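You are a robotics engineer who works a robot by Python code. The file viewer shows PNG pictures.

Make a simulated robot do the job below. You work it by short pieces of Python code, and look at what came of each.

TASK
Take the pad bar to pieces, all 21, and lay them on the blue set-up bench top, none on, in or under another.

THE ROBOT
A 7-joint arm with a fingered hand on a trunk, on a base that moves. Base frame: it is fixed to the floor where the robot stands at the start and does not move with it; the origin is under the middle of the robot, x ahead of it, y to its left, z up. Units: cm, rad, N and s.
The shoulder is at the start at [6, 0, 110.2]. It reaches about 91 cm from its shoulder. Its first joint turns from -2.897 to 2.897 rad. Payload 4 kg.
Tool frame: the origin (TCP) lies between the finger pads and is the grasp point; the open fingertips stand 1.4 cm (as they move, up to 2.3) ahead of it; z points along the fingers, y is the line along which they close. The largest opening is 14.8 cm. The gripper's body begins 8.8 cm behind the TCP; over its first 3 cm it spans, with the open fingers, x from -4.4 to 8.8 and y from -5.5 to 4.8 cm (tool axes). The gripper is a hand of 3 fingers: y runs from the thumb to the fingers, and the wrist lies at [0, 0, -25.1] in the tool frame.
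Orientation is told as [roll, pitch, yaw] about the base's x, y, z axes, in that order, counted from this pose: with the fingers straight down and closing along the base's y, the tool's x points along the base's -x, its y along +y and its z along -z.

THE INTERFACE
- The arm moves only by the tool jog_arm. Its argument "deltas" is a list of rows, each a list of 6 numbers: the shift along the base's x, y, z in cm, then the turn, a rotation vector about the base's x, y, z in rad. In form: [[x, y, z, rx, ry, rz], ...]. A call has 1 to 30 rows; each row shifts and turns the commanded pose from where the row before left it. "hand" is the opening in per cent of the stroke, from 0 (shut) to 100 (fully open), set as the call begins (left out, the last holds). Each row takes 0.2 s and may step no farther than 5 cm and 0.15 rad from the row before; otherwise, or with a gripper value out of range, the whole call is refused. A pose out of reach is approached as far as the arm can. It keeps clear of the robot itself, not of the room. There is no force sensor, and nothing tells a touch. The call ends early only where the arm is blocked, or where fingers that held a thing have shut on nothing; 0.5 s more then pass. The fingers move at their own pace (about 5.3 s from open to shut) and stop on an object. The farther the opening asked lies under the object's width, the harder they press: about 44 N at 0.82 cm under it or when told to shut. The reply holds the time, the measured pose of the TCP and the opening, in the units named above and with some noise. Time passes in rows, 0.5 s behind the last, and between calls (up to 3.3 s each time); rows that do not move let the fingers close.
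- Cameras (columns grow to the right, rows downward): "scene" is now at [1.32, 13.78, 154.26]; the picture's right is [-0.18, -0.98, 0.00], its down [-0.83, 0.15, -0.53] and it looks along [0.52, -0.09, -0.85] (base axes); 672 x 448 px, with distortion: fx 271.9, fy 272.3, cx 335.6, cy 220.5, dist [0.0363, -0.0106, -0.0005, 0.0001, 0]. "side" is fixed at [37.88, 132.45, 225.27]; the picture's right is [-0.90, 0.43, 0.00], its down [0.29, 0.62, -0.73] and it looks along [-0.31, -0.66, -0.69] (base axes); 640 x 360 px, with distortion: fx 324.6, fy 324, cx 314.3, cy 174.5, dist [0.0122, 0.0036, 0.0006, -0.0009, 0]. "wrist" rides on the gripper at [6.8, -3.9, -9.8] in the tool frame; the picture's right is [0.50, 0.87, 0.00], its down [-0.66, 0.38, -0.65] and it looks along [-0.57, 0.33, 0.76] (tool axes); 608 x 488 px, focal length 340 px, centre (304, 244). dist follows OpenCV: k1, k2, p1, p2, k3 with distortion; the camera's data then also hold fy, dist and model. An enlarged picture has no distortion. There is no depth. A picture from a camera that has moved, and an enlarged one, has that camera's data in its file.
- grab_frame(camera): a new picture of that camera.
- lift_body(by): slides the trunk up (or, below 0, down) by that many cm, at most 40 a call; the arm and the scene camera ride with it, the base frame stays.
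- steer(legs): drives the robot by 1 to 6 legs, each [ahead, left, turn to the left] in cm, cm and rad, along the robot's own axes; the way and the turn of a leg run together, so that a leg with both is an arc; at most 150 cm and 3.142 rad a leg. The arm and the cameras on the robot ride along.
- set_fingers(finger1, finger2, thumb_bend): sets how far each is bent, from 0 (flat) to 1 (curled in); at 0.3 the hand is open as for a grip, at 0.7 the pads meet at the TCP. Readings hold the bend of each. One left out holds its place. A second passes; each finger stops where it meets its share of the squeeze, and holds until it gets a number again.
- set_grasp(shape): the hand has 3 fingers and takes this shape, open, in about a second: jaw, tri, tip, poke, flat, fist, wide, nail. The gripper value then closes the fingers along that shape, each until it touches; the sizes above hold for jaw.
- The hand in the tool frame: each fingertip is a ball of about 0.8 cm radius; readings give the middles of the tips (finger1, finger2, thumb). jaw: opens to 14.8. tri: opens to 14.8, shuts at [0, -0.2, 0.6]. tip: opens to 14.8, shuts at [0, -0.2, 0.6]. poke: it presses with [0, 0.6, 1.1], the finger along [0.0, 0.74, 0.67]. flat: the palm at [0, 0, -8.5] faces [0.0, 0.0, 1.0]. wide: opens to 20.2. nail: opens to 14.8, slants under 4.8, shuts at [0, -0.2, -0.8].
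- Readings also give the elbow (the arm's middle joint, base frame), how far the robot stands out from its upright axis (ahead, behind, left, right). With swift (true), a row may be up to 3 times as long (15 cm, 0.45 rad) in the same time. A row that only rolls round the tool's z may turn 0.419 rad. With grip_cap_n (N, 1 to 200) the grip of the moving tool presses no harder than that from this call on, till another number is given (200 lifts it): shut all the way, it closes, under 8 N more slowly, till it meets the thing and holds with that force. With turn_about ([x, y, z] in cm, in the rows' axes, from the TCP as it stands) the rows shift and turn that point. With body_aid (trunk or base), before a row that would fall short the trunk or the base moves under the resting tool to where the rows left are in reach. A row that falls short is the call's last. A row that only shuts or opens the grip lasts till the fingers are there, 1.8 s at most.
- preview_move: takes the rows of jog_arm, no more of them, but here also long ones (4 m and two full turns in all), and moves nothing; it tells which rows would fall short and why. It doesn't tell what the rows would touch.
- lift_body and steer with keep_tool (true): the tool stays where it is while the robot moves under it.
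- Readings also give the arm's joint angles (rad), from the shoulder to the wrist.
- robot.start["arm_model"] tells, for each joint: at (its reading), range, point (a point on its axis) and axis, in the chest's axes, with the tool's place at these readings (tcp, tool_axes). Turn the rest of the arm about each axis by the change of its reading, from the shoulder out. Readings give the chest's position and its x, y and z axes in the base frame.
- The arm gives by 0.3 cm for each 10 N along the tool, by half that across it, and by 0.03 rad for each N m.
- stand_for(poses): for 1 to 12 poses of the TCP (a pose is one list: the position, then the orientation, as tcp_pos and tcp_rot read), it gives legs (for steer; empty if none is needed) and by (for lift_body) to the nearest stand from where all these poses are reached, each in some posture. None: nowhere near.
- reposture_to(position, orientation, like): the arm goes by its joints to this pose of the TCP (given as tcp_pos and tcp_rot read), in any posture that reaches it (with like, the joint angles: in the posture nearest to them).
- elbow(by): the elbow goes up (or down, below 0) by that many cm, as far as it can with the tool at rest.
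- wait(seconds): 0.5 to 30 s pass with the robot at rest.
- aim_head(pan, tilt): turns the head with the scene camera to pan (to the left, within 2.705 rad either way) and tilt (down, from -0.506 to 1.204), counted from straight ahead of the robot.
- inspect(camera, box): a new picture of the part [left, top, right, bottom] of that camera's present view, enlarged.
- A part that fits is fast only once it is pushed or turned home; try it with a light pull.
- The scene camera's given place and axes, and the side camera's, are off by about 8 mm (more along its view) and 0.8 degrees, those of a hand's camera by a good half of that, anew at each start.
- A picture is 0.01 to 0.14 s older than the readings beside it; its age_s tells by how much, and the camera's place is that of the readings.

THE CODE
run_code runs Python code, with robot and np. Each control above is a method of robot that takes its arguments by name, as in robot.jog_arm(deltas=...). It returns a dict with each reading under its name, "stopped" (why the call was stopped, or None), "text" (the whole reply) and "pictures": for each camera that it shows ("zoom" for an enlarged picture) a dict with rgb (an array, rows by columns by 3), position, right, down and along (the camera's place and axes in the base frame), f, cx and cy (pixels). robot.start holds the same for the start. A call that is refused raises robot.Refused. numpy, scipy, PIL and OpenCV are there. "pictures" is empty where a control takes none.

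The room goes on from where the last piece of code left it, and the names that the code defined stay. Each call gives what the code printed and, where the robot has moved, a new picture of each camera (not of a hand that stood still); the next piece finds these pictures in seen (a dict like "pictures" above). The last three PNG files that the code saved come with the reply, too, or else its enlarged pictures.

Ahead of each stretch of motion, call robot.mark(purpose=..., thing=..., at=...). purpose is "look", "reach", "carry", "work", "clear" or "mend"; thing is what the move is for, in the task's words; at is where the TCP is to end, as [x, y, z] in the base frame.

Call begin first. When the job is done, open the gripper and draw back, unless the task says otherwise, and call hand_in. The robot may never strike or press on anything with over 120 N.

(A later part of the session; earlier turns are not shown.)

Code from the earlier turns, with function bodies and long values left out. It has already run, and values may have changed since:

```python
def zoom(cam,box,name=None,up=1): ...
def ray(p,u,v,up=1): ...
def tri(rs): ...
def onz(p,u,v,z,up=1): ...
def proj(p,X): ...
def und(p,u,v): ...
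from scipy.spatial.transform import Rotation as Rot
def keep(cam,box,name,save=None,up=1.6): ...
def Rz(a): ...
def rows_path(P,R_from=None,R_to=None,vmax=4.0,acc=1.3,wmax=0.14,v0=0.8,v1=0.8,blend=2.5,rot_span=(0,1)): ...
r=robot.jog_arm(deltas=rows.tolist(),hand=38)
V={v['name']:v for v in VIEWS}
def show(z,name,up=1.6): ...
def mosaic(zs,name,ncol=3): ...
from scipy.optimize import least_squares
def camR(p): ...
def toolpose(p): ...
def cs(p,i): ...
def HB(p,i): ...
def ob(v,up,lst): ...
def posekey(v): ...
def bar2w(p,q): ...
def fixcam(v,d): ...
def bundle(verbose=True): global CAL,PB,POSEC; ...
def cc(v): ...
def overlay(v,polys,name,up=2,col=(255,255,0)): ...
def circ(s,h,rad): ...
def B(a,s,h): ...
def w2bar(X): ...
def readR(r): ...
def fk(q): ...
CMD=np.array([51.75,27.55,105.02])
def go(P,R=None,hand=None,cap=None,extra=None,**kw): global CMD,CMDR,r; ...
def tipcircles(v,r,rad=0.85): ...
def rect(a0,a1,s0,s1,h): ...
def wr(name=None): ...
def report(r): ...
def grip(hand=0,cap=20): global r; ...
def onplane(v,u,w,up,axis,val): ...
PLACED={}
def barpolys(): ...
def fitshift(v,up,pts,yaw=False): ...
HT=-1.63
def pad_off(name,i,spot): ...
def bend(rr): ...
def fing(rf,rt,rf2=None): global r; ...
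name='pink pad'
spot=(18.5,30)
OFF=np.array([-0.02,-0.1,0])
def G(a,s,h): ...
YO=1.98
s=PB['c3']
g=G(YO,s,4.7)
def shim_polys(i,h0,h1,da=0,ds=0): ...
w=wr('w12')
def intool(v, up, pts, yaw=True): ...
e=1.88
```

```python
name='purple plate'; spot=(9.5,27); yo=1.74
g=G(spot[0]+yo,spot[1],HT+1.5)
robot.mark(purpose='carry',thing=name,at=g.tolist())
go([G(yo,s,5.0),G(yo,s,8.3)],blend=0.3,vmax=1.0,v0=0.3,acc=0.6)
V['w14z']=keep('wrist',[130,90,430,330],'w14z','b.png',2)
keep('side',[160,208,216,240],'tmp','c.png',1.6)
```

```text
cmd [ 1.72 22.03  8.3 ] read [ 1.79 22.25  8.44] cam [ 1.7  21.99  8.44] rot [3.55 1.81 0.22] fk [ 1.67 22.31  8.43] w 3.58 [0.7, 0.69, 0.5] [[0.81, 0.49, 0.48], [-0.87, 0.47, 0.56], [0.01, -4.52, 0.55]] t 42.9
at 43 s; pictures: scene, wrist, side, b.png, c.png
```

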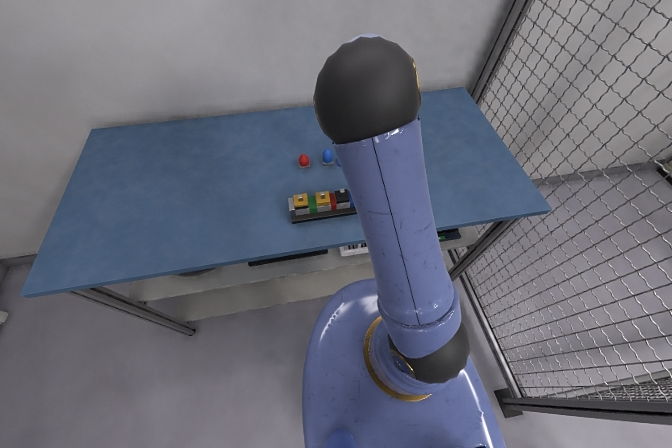

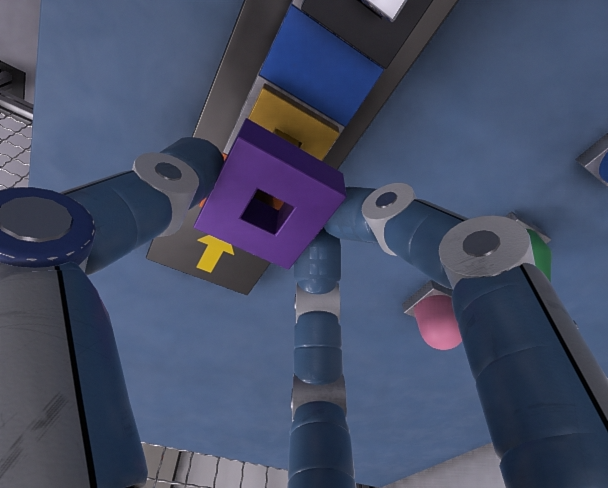

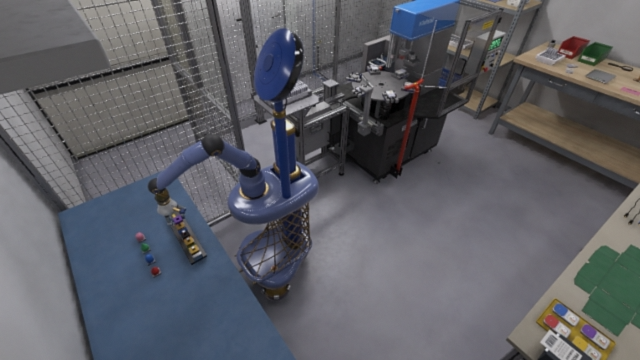

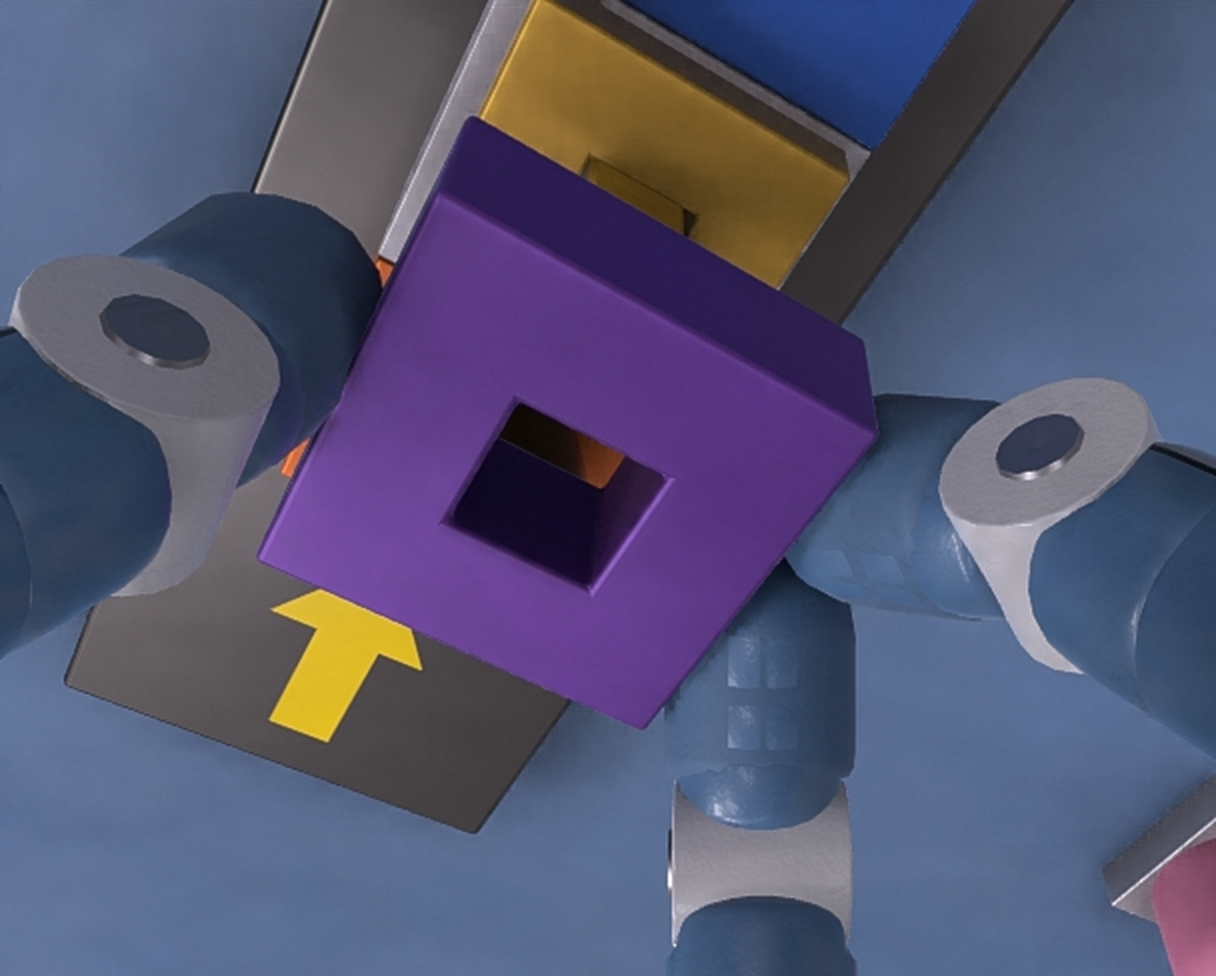

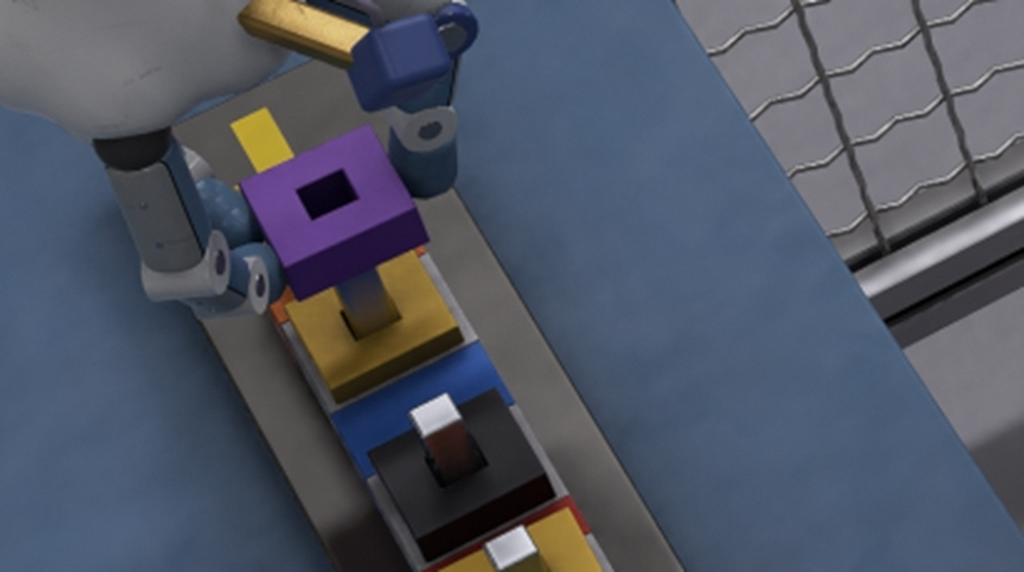

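```python
def intool6(v,up,pts):
    c=fixcam(v,CAL['wrist']); t,R=toolpose(v)
    Q=np.array([[-q[1],q[0],-q[2]] for q,_ in pts],float); U=(np.array([u for _,u in pts],float)+.5)/up-.5
    def f(x): return (proj(c,t+(Rot.from_rotvec(x[3:]).apply(Q)+x[:3])@R.T)-U).ravel()
    s=least_squares(f,np.array([0,-2,0,0.,0,0])); return np.round(s.x,3).tolist(),round(np.abs(s.fun).max(),1)
print(intool6(V['w14z'],2,[((-e,-e,0),(438,191)),((e,-e,0),(879,434)),((e,e,0),(642,730)),((-e,e,0),(257,559)),((-e,-e,-1.57),(470,115)),((e,-e,-1.57),(864,340))]))
print(intool6(V['w12z'],2,[((-e,-e,0),(441,191)),((e,-e,0),(883,421)),((e,e,0),(650,719)),((-e,e,0),(266,559)),((-e,-e,-1.57),(470,110)),((e,-e,-1.57),(866,326))]))
YO=2.02
g=G(spot[0]+YO,spot[1],HT+1.55)
go([G(7,s+2.2,8.3),G(spot[0]+YO,spot[1],5),g],blend=3,v1=0.15,acc=0.9)
keep('wrist',[130,90,430,330],'tmp','b.png',1)
robot.mark(purpose='clear',thing=name,at=(CMD+[0,0,5]).tolist())
fing(2.2,5.4); PLACED[name]=spot
keep('wrist',[130,90,430,330],'tmp','c.png',1)
s=PB['c3']; g=G(YO,s,2.41+0.68+0.6)
robot.mark(purpose='reach',thing='yellow plate',at=g.tolist())
go([CMD+[0,0,5.5],G(7.5,s+2.2,8.7),G(YO,s,8.7),g],blend=2,v1=0.3)
V['w15z']=keep('wrist',[130,90,430,330],'w15z','a.png',2)
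```

```text
([-0.123, -1.967, 0.016, -0.025, -0.014, 0.013], np.float64(0.6))
([-0.091, -1.925, 0.094, 0.001, -0.007, 0.0], np.float64(1.2))
cmd [11.5  26.9  -0.08] read [11.56 27.06 -0.08] cam [11.45 26.99 -0.05] rot [ 3.02  3.35 -0.72] fk [11.54 27.16  0.02] w 3.58 [0.7, 0.69, 0.5] [[0.81, 0.49, 0.48], [-0.87, 0.47, 0.56], [0.01, -4.52, 0.55]] t 45.1 
cmd [11.5  26.9  -0.08] read [11.54 27.05 -0.03] cam [11.43 27.   -0.  ] rot [ 2.8   3.22 -0.8 ] fk [11.46 27.17 -0.03] w 5.33 [0.62, 0.62, 0.45] [[1.91, 1.13, 0.58], [-1.89, 1.22, 0.65], [0.02, -5.35, 0.54]] t 46.4 
cmd [ 2.   22.03  3.69] read [ 2.04 22.15  3.57] cam [ 2.08 22.11  3.6 ] rot [ 2.23  2.52 -2.48] fk [ 2.02 22.17  3.69] w 5.34 [0.62, 0.62, 0.45] [[1.91, 1.13, 0.58], [-2.0, 1.11, 0.68], [0.02, -5.35, 0.54]] t 48.4
at 48 s; pictures: scene, wrist, side, b.png, c.png, a.png
```

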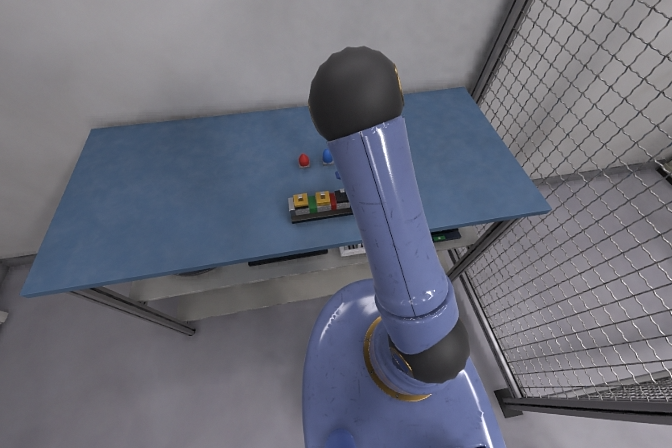

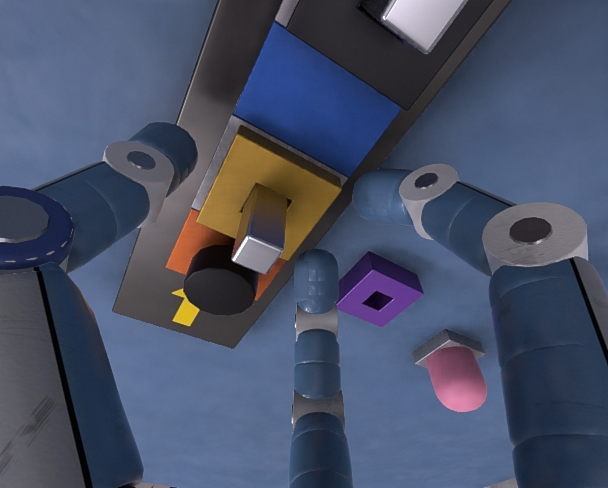

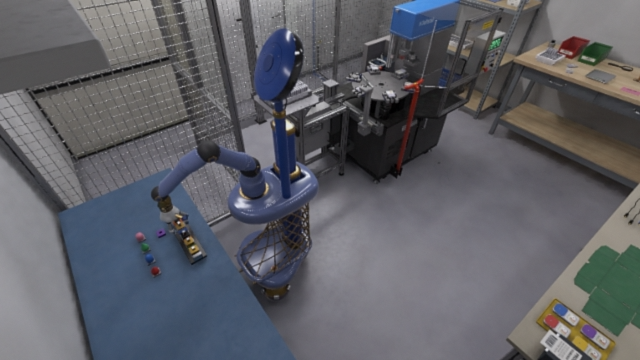

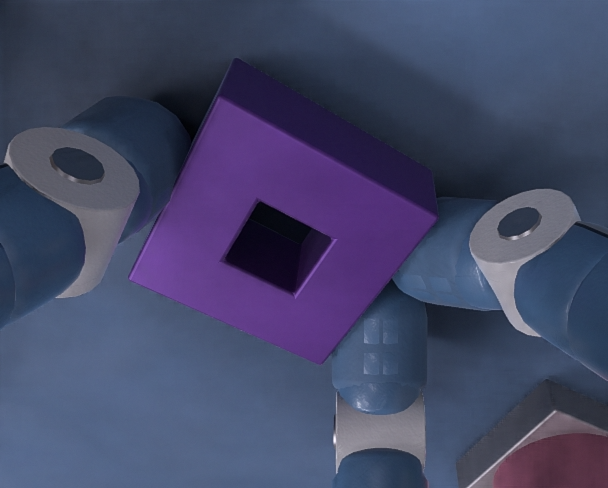

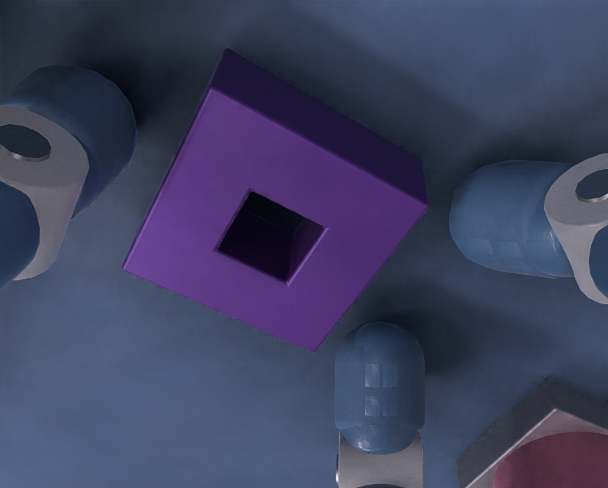

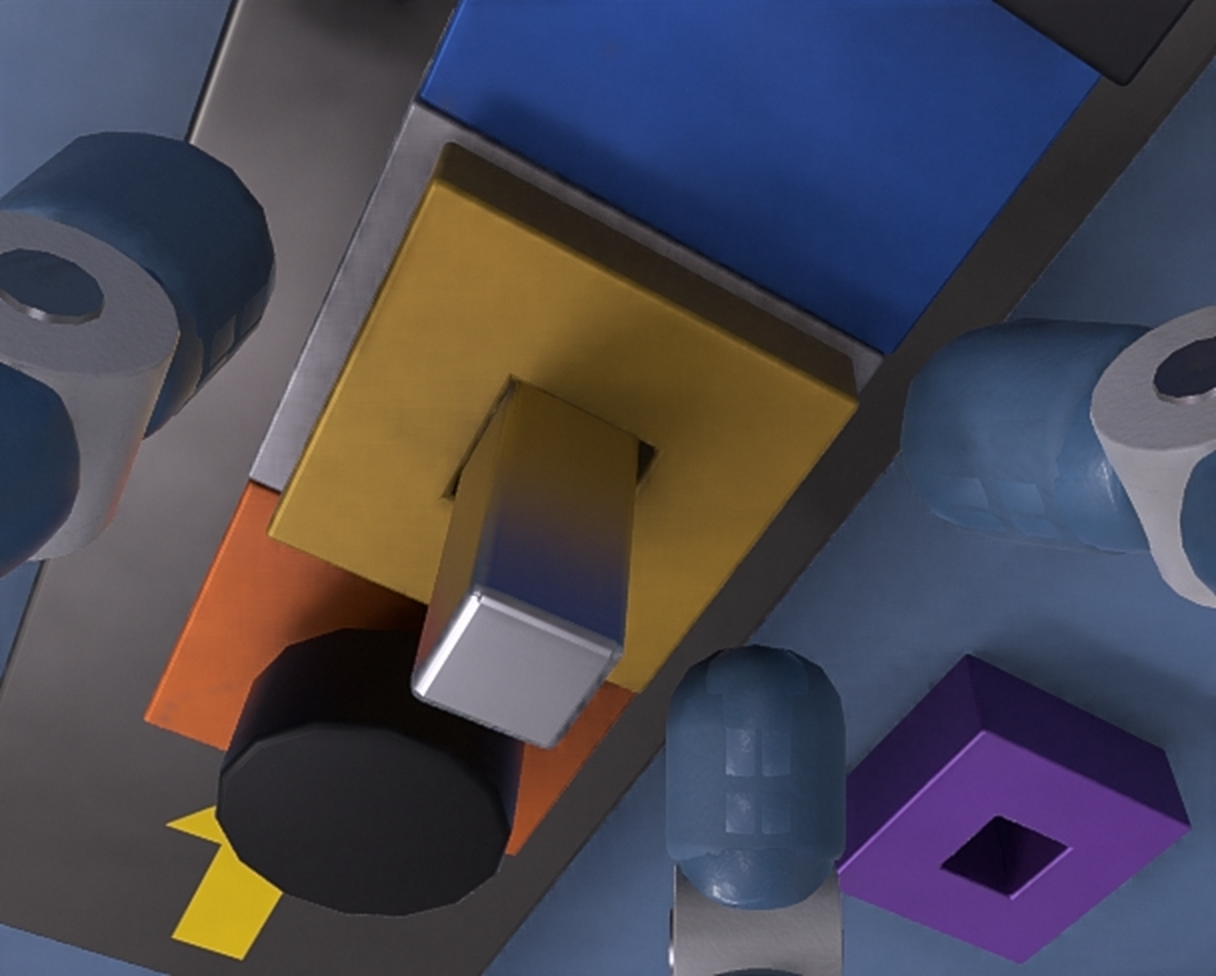

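```python
print(intool(V['w15z'],2,[((-e,-e,0),(432,176)),((e,-e,0),(860,405)),((e,e,0),(637,694)),((-e,e,0),(266,535))]))
print(intool(V['w15z'],2,[((-2.17,-2,-.8),(415,99)),((2.17,-2,-.8),(886,358)),((-2.17,2,-.8),(249,479)),((-2.17,5.57,-.8),(143,719)),((2.17,5.57,-.8),(513,856))]))
print('purple on bench',intool(V['w15z'],1,[((-e,-e,0),(211,87)),((e,-e,0),(428,207)),((e,e,0),(313,352)),((-e,e,0),(122,268))]))
print(fitshift(V['w15z'],2,[((9.5-e,27-e,0),(984,729)),((9.5+e,27-e,0),(1192,826)),((9.5+e,27+e,0),(1022,964)),((9.5-e,27+e,0),(826,880))],True))
```

```text
([-0.233, -2.004, 0.523, 0.004], np.float64(1.2))
([-0.206, -2.03, 0.479, -0.002], np.float64(1.2))
purple on bench ([-0.166, -2.114, 0.27, 0.022], np.float64(0.5))
(array([-0.01,  0.26, -0.32,  0.02]), np.float64(1.126225893382184))
at 48 s; pictures: none, as the robot has not moved
```

```python
HT=-1.78
fing(1.0,4.3)
V['w16a']=keep('wrist',[130,90,430,330],'w16a','a.png',1.5)
robot.mark(purpose='carry',thing='yellow plate',at=G(9.5+YO,20.5,HT+1.42).tolist())
go([CMD+[0,0,4.4]],vmax=1.0,v0=0.25,acc=0.4)
V['w16b']=keep('wrist',[130,90,430,330],'w16b','b.png',1.5)
keep('side',[160,208,216,240],'tmp','c.png',1.6)
```

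```text
cmd [ 2.   22.03  3.69] read [ 2.   22.06  3.69] cam [ 1.91 21.99  3.64] rot [ 3.04  1.69 -4.45] fk [ 2.06 22.15  3.77] w 3.6 [0.68, 0.68, 0.51] [[0.87, 0.76, 0.65], [-0.85, 0.64, 0.52], [0.02, -4.37, 0.67]] t 49.7 
cmd [ 2.   22.03  8.09] read [ 1.88 22.25  8.04] cam [ 2.04 22.14  8.05] rot [ 3.4   1.68 -2.19] fk [ 1.98 22.29  8.12] w 3.47 [0.69, 0.69, 0.51] [[0.87, 0.41, 0.65], [-0.77, 0.66, 0.53], [0.02, -4.37, 0.67]] t 51.3
at 51 s; pictures: scene, wrist, side, a.png, b.png, c.png
```

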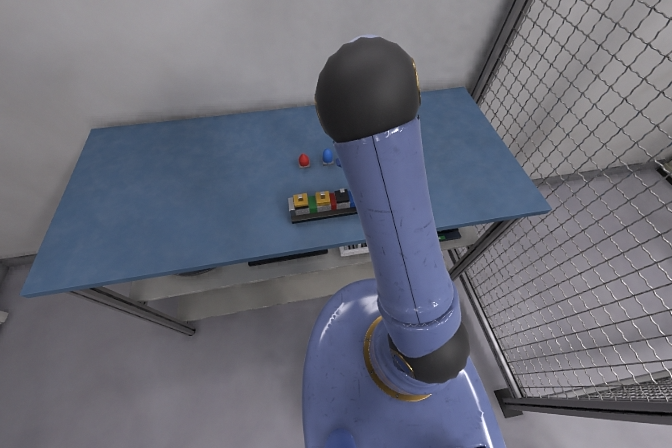

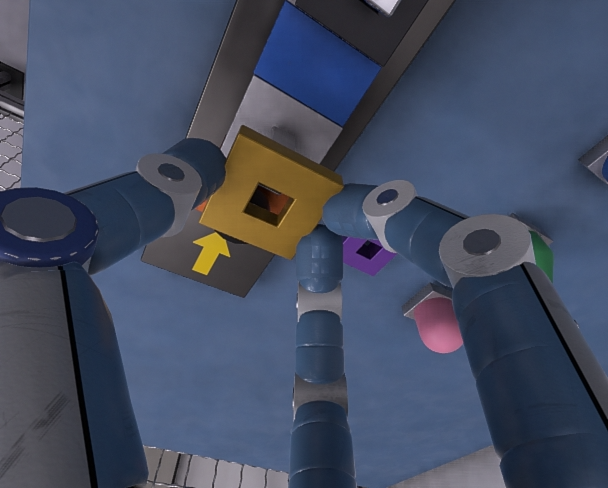

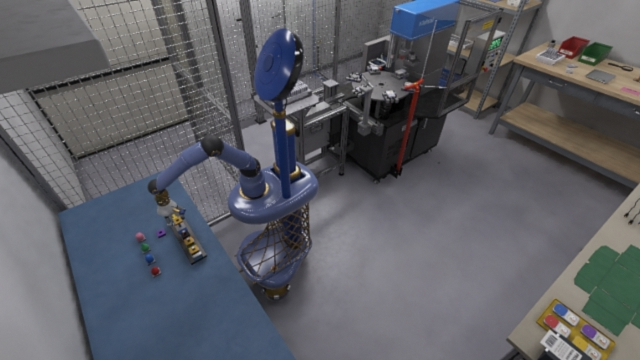

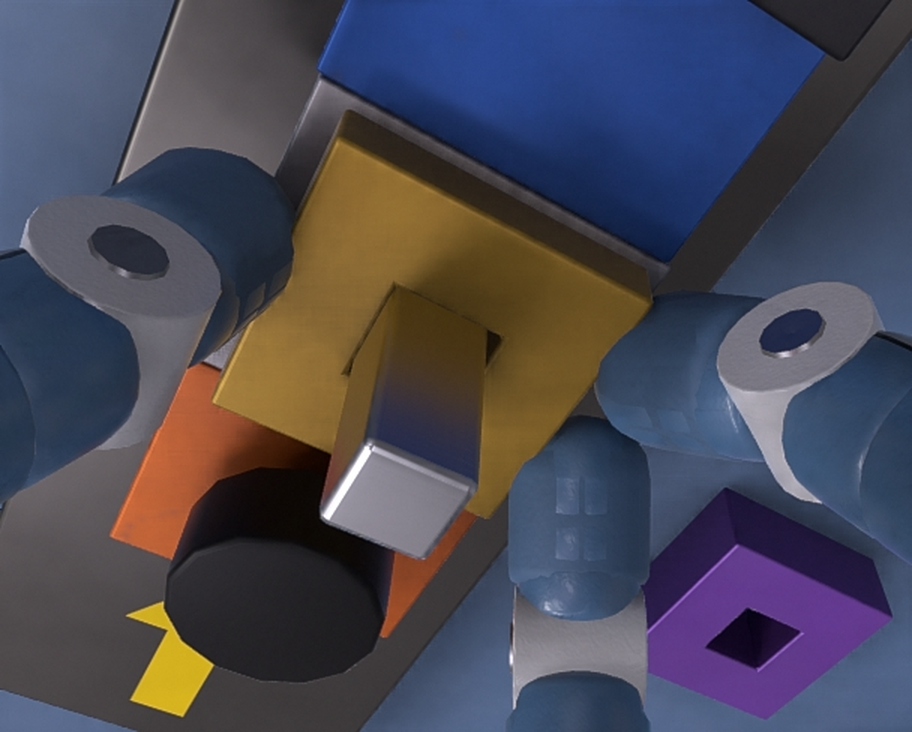

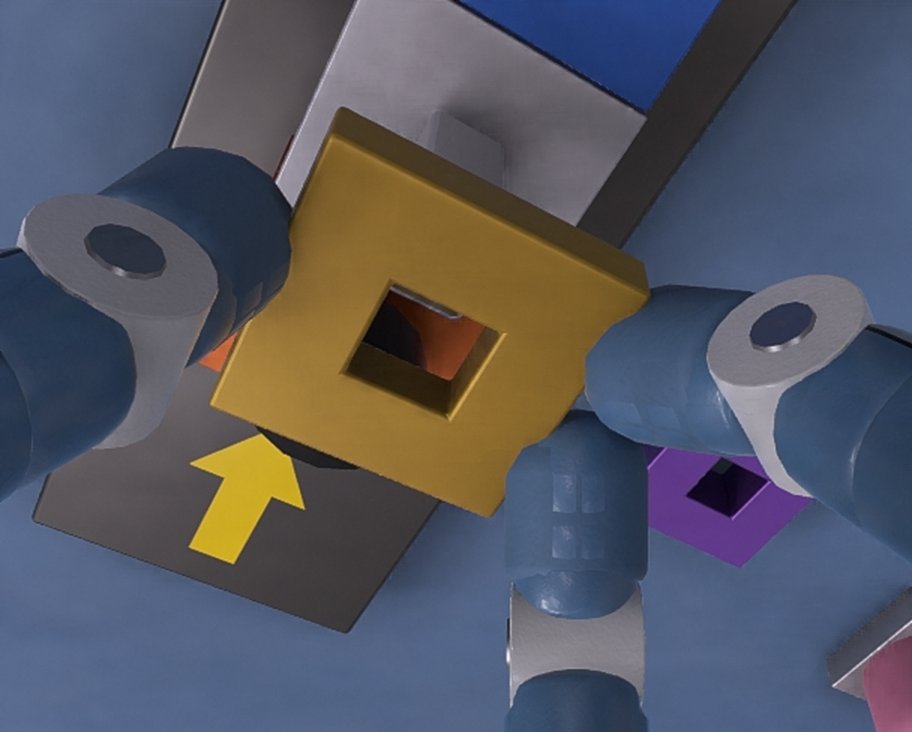

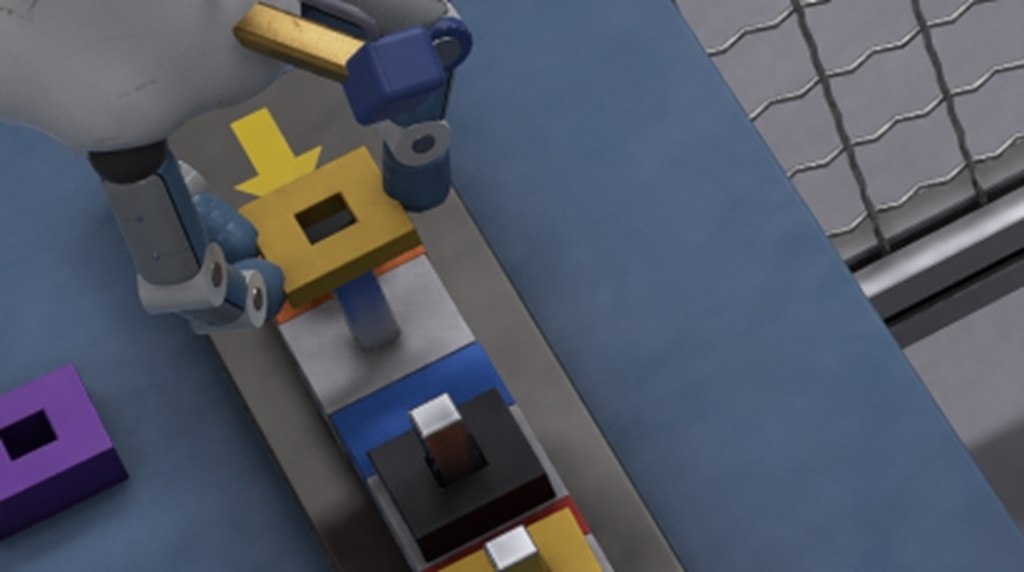

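```python
def lay_shim(name,spot,zb,rf=2.2,rt=5.4,pre=[]):
    s=w2bar(CMD)[1]; g=G(spot[0]+YO,spot[1],HT+zb)
    robot.mark(purpose='carry',thing=name,at=g.tolist())
    mid=G(7,0.5*(s+spot[1]),8.3) if spot[1]>-3 else G(YO+spot[0]*0.5,-3,8.3)
    go(pre+[mid,G(spot[0]+YO,spot[1],5),g],blend=3 if not pre else 2,v1=0.15,v0=0.25 if pre else 0.8,acc=0.9 if not pre else 0.6)
    a=keep('wrist',[130,90,430,330],'tmp')
    robot.mark(purpose='clear',thing=name,at=(CMD+[0,0,5]).tolist())
    fing(rf,rt); PLACED[name+str(len(PLACED))]=spot
    b=keep('wrist',[130,90,430,330],'tmp'); mosaic([a,b],'b.png',2)
def to_shim(name,i,h):
    s=PB['c%d'%i]+0.08; g=G(YO,s,h); c=w2bar(CMD)
    robot.mark(purpose='reach',thing=name,at=g.tolist())
    mid=G(7.5,0.5*(s+c[1]),8.7) if c[1]>-3 else G(0.5*(c[0]+YO),-3,8.7)
    go([CMD+[0,0,5.7],mid,G(YO,s,8.7),g],blend=2,v1=0.3)
    V['cur']=keep('wrist',[130,90,430,330],'cur','a.png',2)
lay_shim('yellow plate',(9.5,20.5),1.42)
to_shim('black plate',2,3.8)
```

```text
cmd [11.5  20.4  -0.36] read [11.49 20.43 -0.23] cam [11.44 20.46 -0.18] rot [ 3.78  2.17 -2.63] fk [11.55 20.71 -0.09] w 3.63 [0.69, 0.69, 0.5] [[0.9, 0.56, 0.54], [-0.85, 0.55, 0.51], [-0.02, -4.55, 0.62]] t 53.3 
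cmd [11.5  20.4  -0.36] read [11.41 20.55 -0.23] cam [11.42 20.44 -0.17] rot [ 4.49  5.78 -2.25] fk [11.51 20.7  -0.09] w 5.06 [0.62, 0.62, 0.47] [[1.97, 1.2, 0.51], [-1.86, 1.22, 0.53], [-0.01, -5.06, 0.66]] t 54.6 
cmd [ 2.   15.27  3.8 ] read [ 1.94 15.5   3.88] cam [ 1.74 15.43  3.79] rot [ 1.89  2.92 -2.37] fk [ 1.97 15.65  3.91] w 5.36 [0.62, 0.62, 0.45] [[2.09, 1.09, 0.61], [-1.99, 1.2, 0.62], [0.04, -5.39, 0.65]] t 56.6
at 57 s; pictures: scene, wrist, side, b.png, a.png
```

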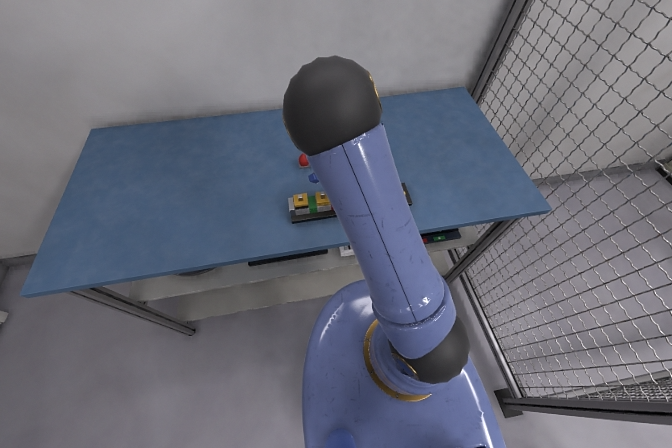

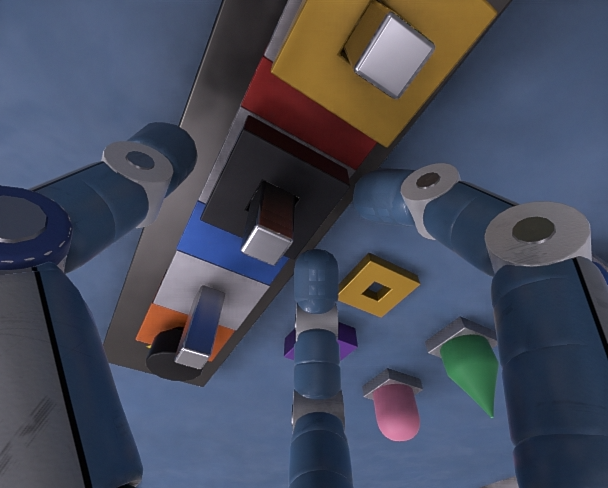

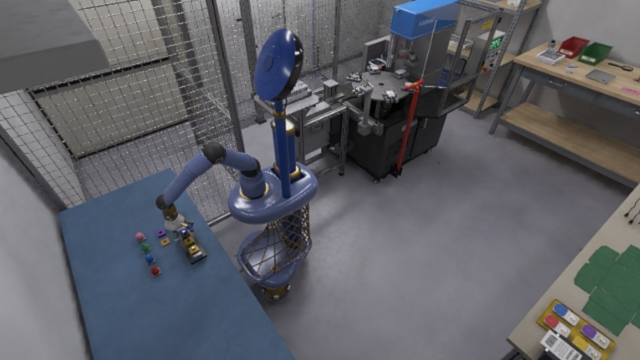

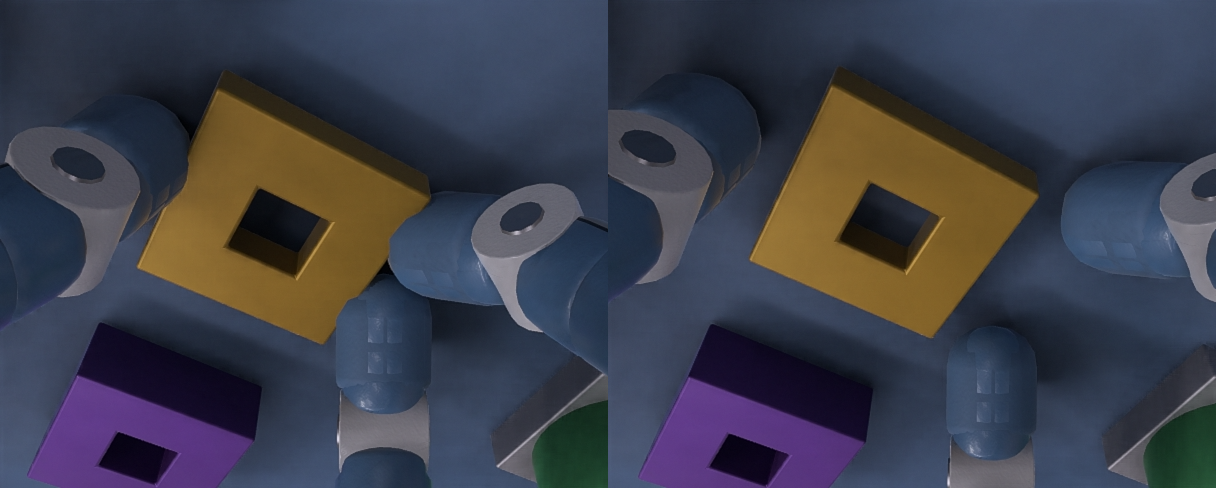

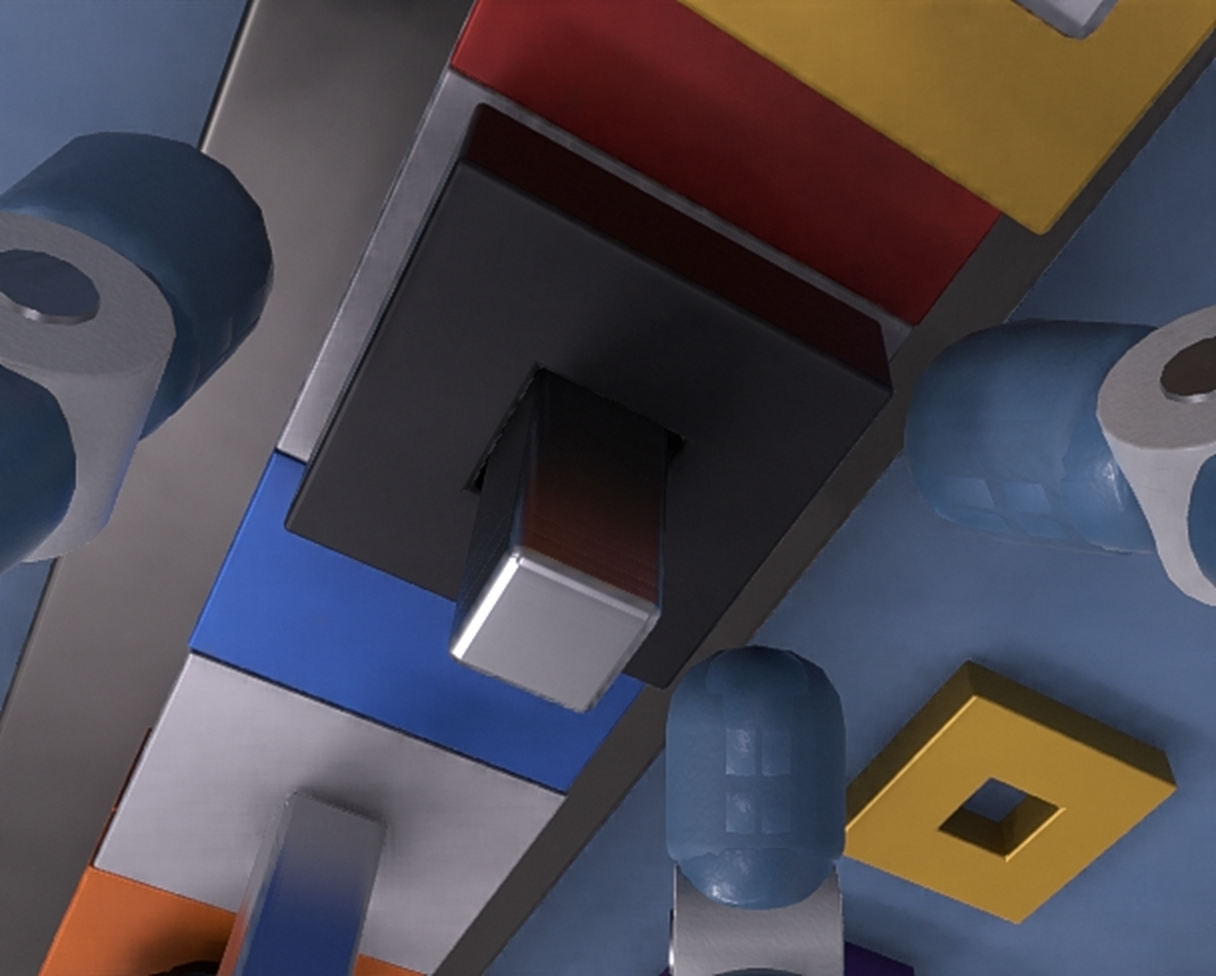

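```python
def sq(c,up=2,v=None): return intool(v or V['cur'],up,list(zip([(-e,-e,0),(e,-e,0),(e,e,0),(-e,e,0)],c)))
print(sq([(460,158),(893,391),(662,690),(283,527)]))
def lift_shim(name,spot):
    fing(1.0,4.3)
    a=keep('wrist',[130,90,430,330],'tmp')
    robot.mark(purpose='carry',thing=name,at=G(spot[0]+YO,spot[1],-0.12).tolist())
    c=w2bar(CMD); go([B(c[0],c[1],8.1)],vmax=1.1,v0=0.3,v1=1.5,acc=0.4)
    b=keep('wrist',[130,90,430,330],'tmp'); mosaic([a,b],'c.png',2)
    d=np.abs(a['rgb'][130:170,230:290].astype(float).mean((0,1))-b['rgb'][130:170,230:290].astype(float).mean((0,1))).max(); print('colour change',d)
    return d
d=lift_shim('black plate',(9.5,14))
assert d<20
lay_shim('black plate',(9.5,14),1.66)
to_shim('yellow plate',1,3.2+0.68+0.6)
```

```text
([0.065, -1.9, 0.369, 0.002], np.float64(0.8))
cmd [ 2.   15.27  3.8 ] read [ 1.96 15.49  3.89] cam [ 1.98 15.53  3.84] rot [ 4.44  1.38 -1.11] fk [ 1.93 15.69  3.86] w 3.72 [0.67, 0.68, 0.5] [[1.06, 0.69, 0.75], [-1.0, 0.65, 0.74], [-0.02, -4.34, 0.51]] t 57.9 
cmd [ 2.   15.27  8.1 ] read [ 2.06 15.41  8.16] cam [ 1.85 15.44  8.17] rot [ 3.86  0.99 -1.12] fk [ 1.93 15.58  8.27] w 3.59 [0.69, 0.69, 0.52] [[0.8, 0.48, 0.59], [-0.88, 0.38, 0.49], [0.08, -4.42, 0.66]] t 59.5 
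colour change 2.707083333333337
cmd [11.5  13.9  -0.12] read [11.71 13.98  0.07] cam [11.61 13.91 -0.09] rot [ 2.85  5.53 -1.76] fk [11.55 14.2  -0.  ] w 3.59 [0.69, 0.69, 0.52] [[0.8, 0.48, 0.59], [-0.88, 0.38, 0.49], [0.08, -4.42, 0.66]] t 61.4 
cmd [11.5  13.9  -0.12] read [11.7  13.98  0.1 ] cam [11.61 13.91 -0.05] rot [ 2.74  4.79 -1.48] fk [11.59 14.18  0.1 ] w 5.32 [0.62, 0.62, 0.45] [[1.92, 1.05, 0.59], [-1.95, 1.06, 0.6], [-0.03, -5.38, 0.6]] t 62.7 
cmd [2.   9.65 4.48] read [1.98 9.78 4.56] cam [1.95 9.74 4.48] rot [ 2.24  3.19 -1.05] fk [2.13 9.94 4.55] w 5.35 [0.62, 0.62, 0.45] [[1.97, 1.06, 0.57], [-1.95, 1.06, 0.6], [-0.03, -5.38, 0.6]] t 64.9
at 65 s; pictures: scene, wrist, side, c.png, b.png, a.png
```

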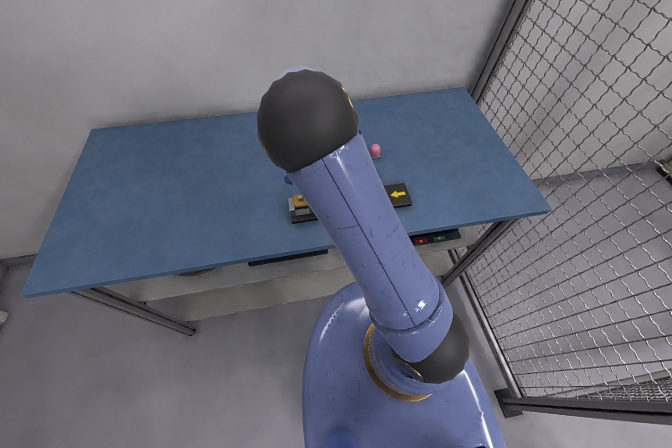

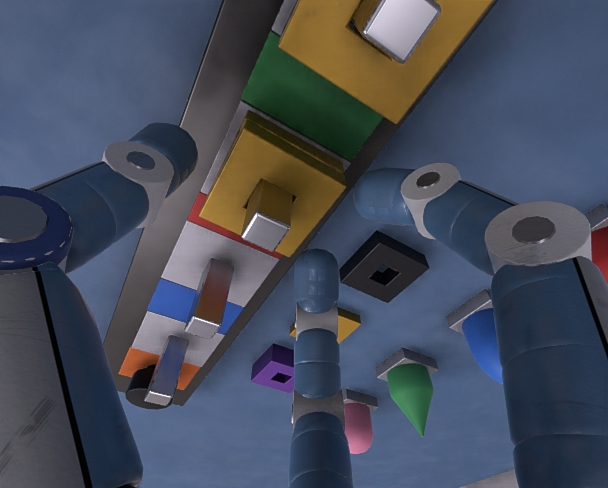

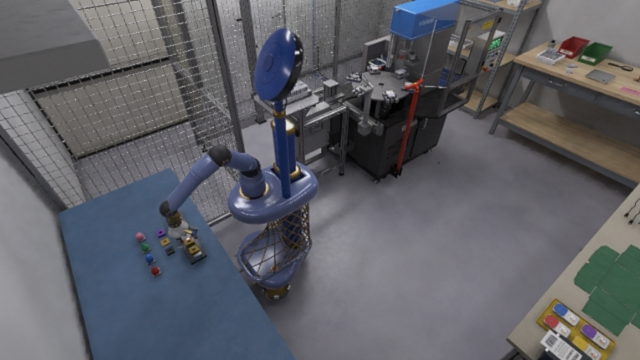

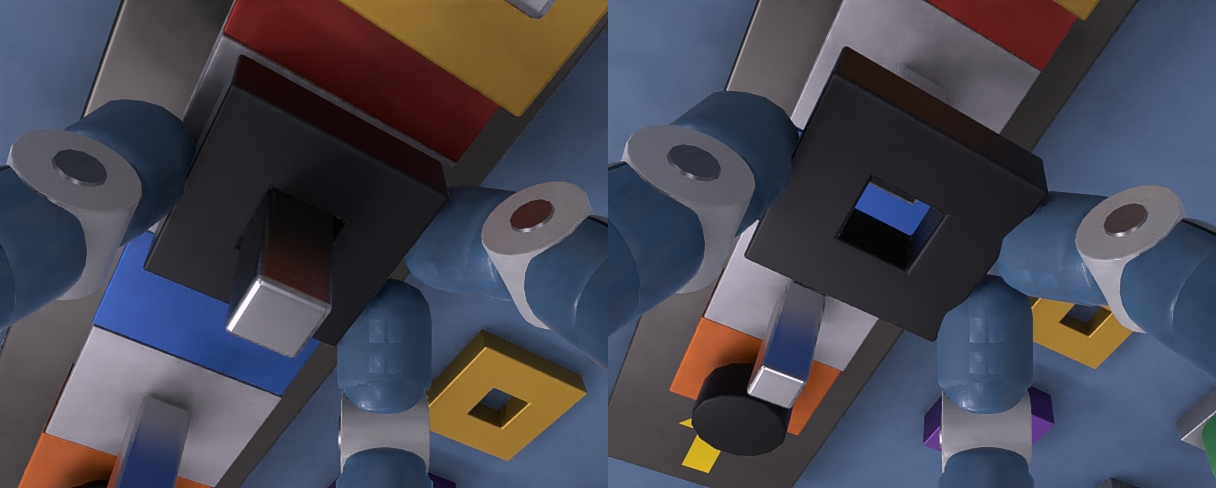

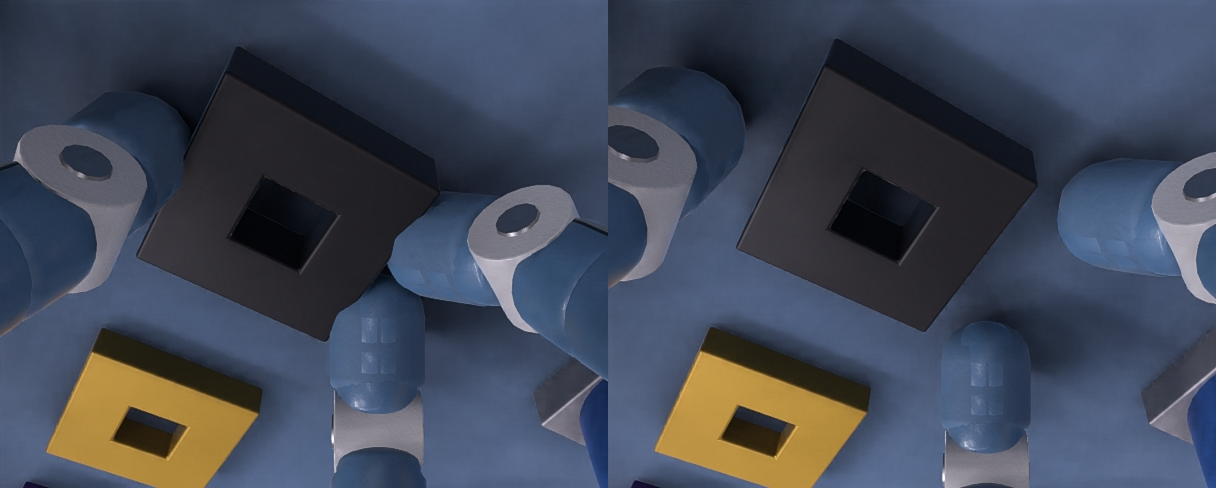

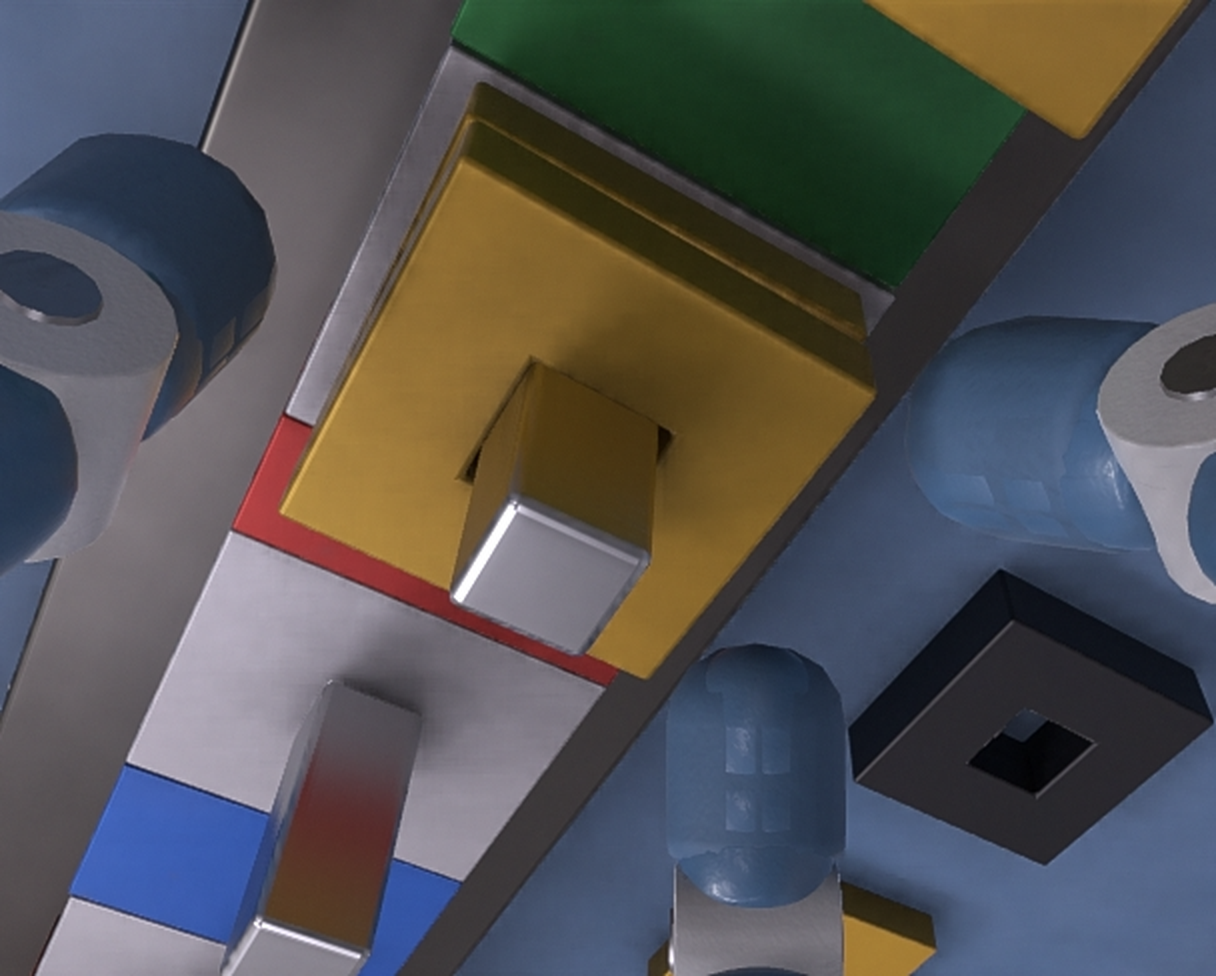

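```python
q,_=sq([(460,152),(877,391),(646,680),(277,514)]); print(q,_)
assert 0.4<q[2]<0.72
d=lift_shim('yellow plate',(9.5,7.5))
keep('side',[165,220,221,252],'tmp','a.png',1.6)
```

```text
[-0.052, -1.949, 0.604, 0.025] 0.9
cmd [2.   9.65 4.48] read [1.97 9.79 4.57] cam [1.93 9.74 4.49] rot [ 2.83  2.12 -0.98] fk [2.06 9.85 4.51] w 3.57 [0.69, 0.69, 0.5] [[0.72, 0.69, 0.47], [-0.87, 0.63, 0.49], [-0.01, -4.46, 0.52]] t 66.1 
cmd [2.   9.65 8.1 ] read [2.02 9.77 8.37] cam [1.97 9.77 8.18] rot [ 3.89  0.39 -1.36] fk [2.07 9.96 8.26] w 3.53 [0.7, 0.7, 0.52] [[0.79, 0.47, 0.56], [-0.86, 0.52, 0.47], [0.02, -4.58, 0.72]] t 67.5 
colour change 18.88541666666667
at 67 s; pictures: scene, wrist, side, c.png, a.png
```

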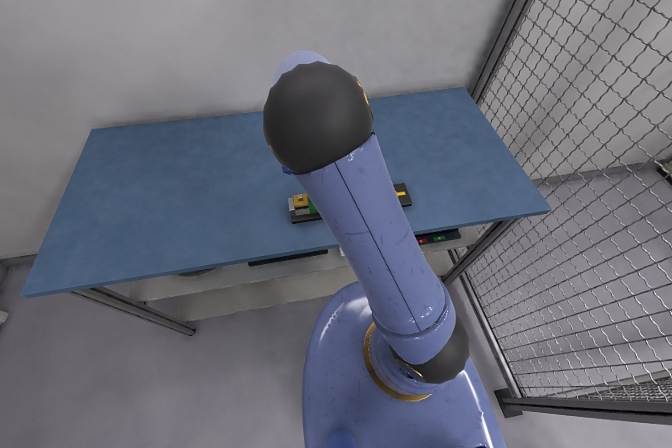

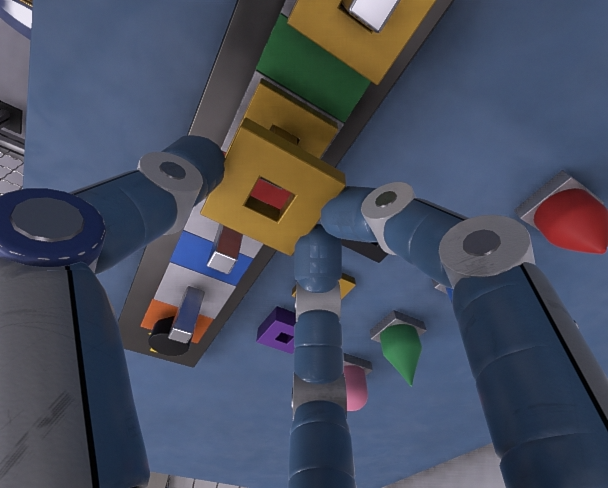

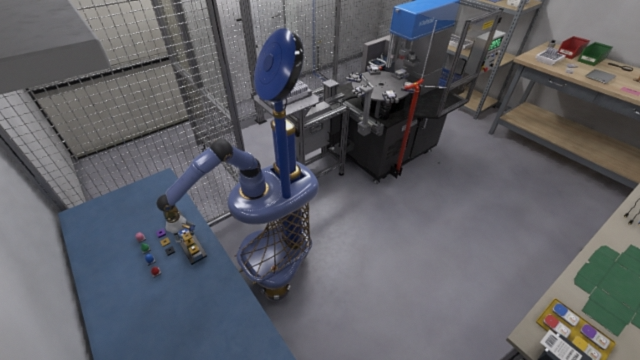

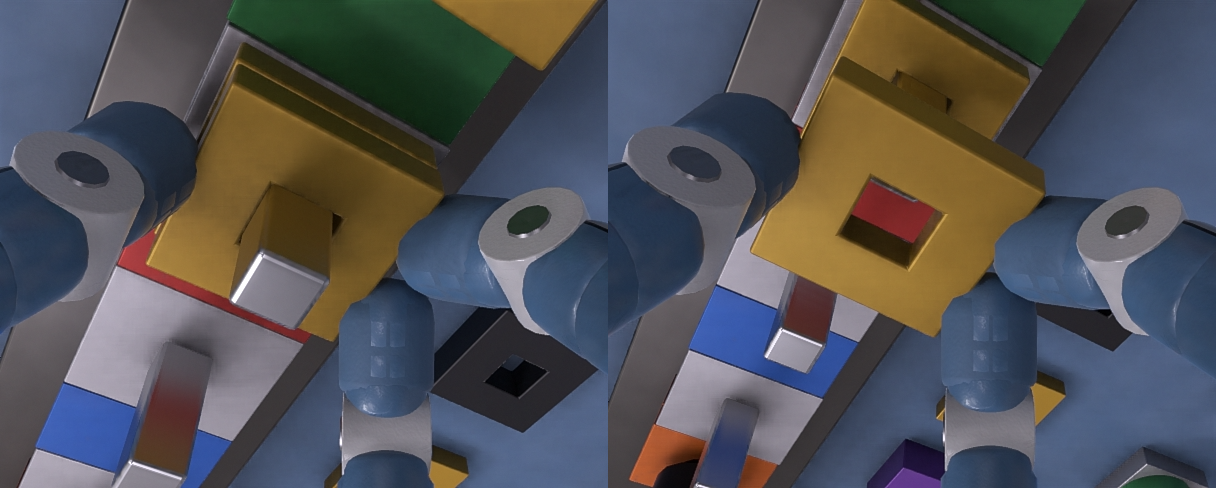

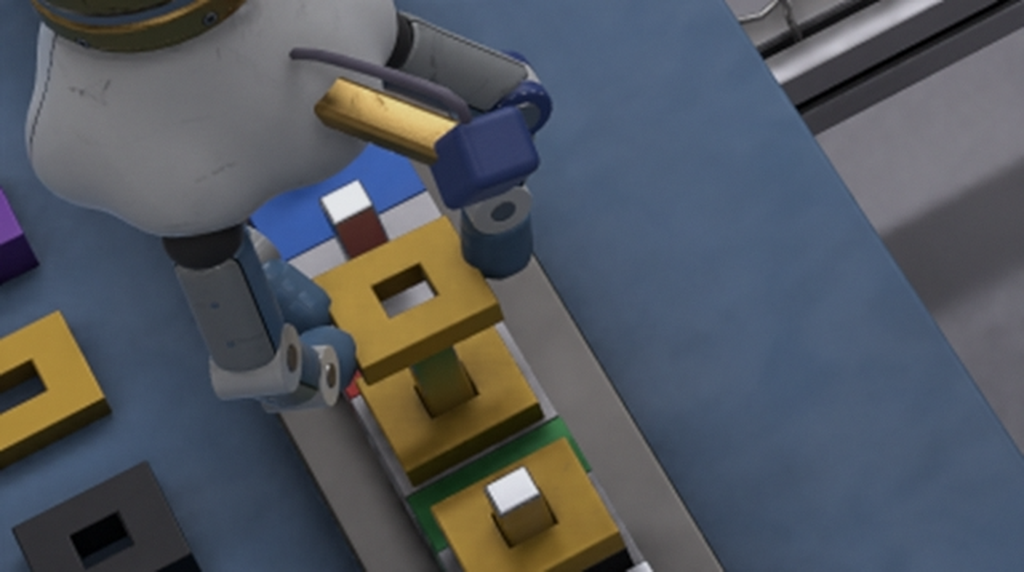

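```python
lay_shim('yellow plate',(9.5,7.5),1.58)
to_shim('yellow plate',1,3.62)
```

```text
cmd [11.5  7.4 -0.2] read [11.56  7.63 -0.08] cam [11.45  7.54 -0.11] rot [3.03 2.83 0.33] fk [11.52  7.75 -0.  ] w 3.53 [0.7, 0.7, 0.52] [[0.79, 0.47, 0.56], [-0.86, 0.52, 0.47], [0.02, -4.58, 0.72]] t 69.4 
cmd [11.5  7.4 -0.2] read [11.58  7.64 -0.1 ] cam [11.46  7.55 -0.13] rot [3.55 1.74 0.27] fk [11.57  7.76 -0.  ] w 5.27 [0.63, 0.63, 0.45] [[1.79, 1.05, 0.52], [-1.84, 1.05, 0.58], [-0.02, -5.54, 0.65]] t 70.4 
cmd [2.   9.65 3.62] read [2.02 9.63 3.55] cam [1.92 9.61 3.64] rot [ 2.52  2.13 -2.39] fk [1.99 9.74 3.73] w 5.29 [0.63, 0.62, 0.45] [[1.89, 1.04, 0.59], [-1.94, 1.13, 0.56], [0.0, -5.39, 0.69]] t 72.6
at 73 s; pictures: scene, wrist, side, b.png, a.png
```

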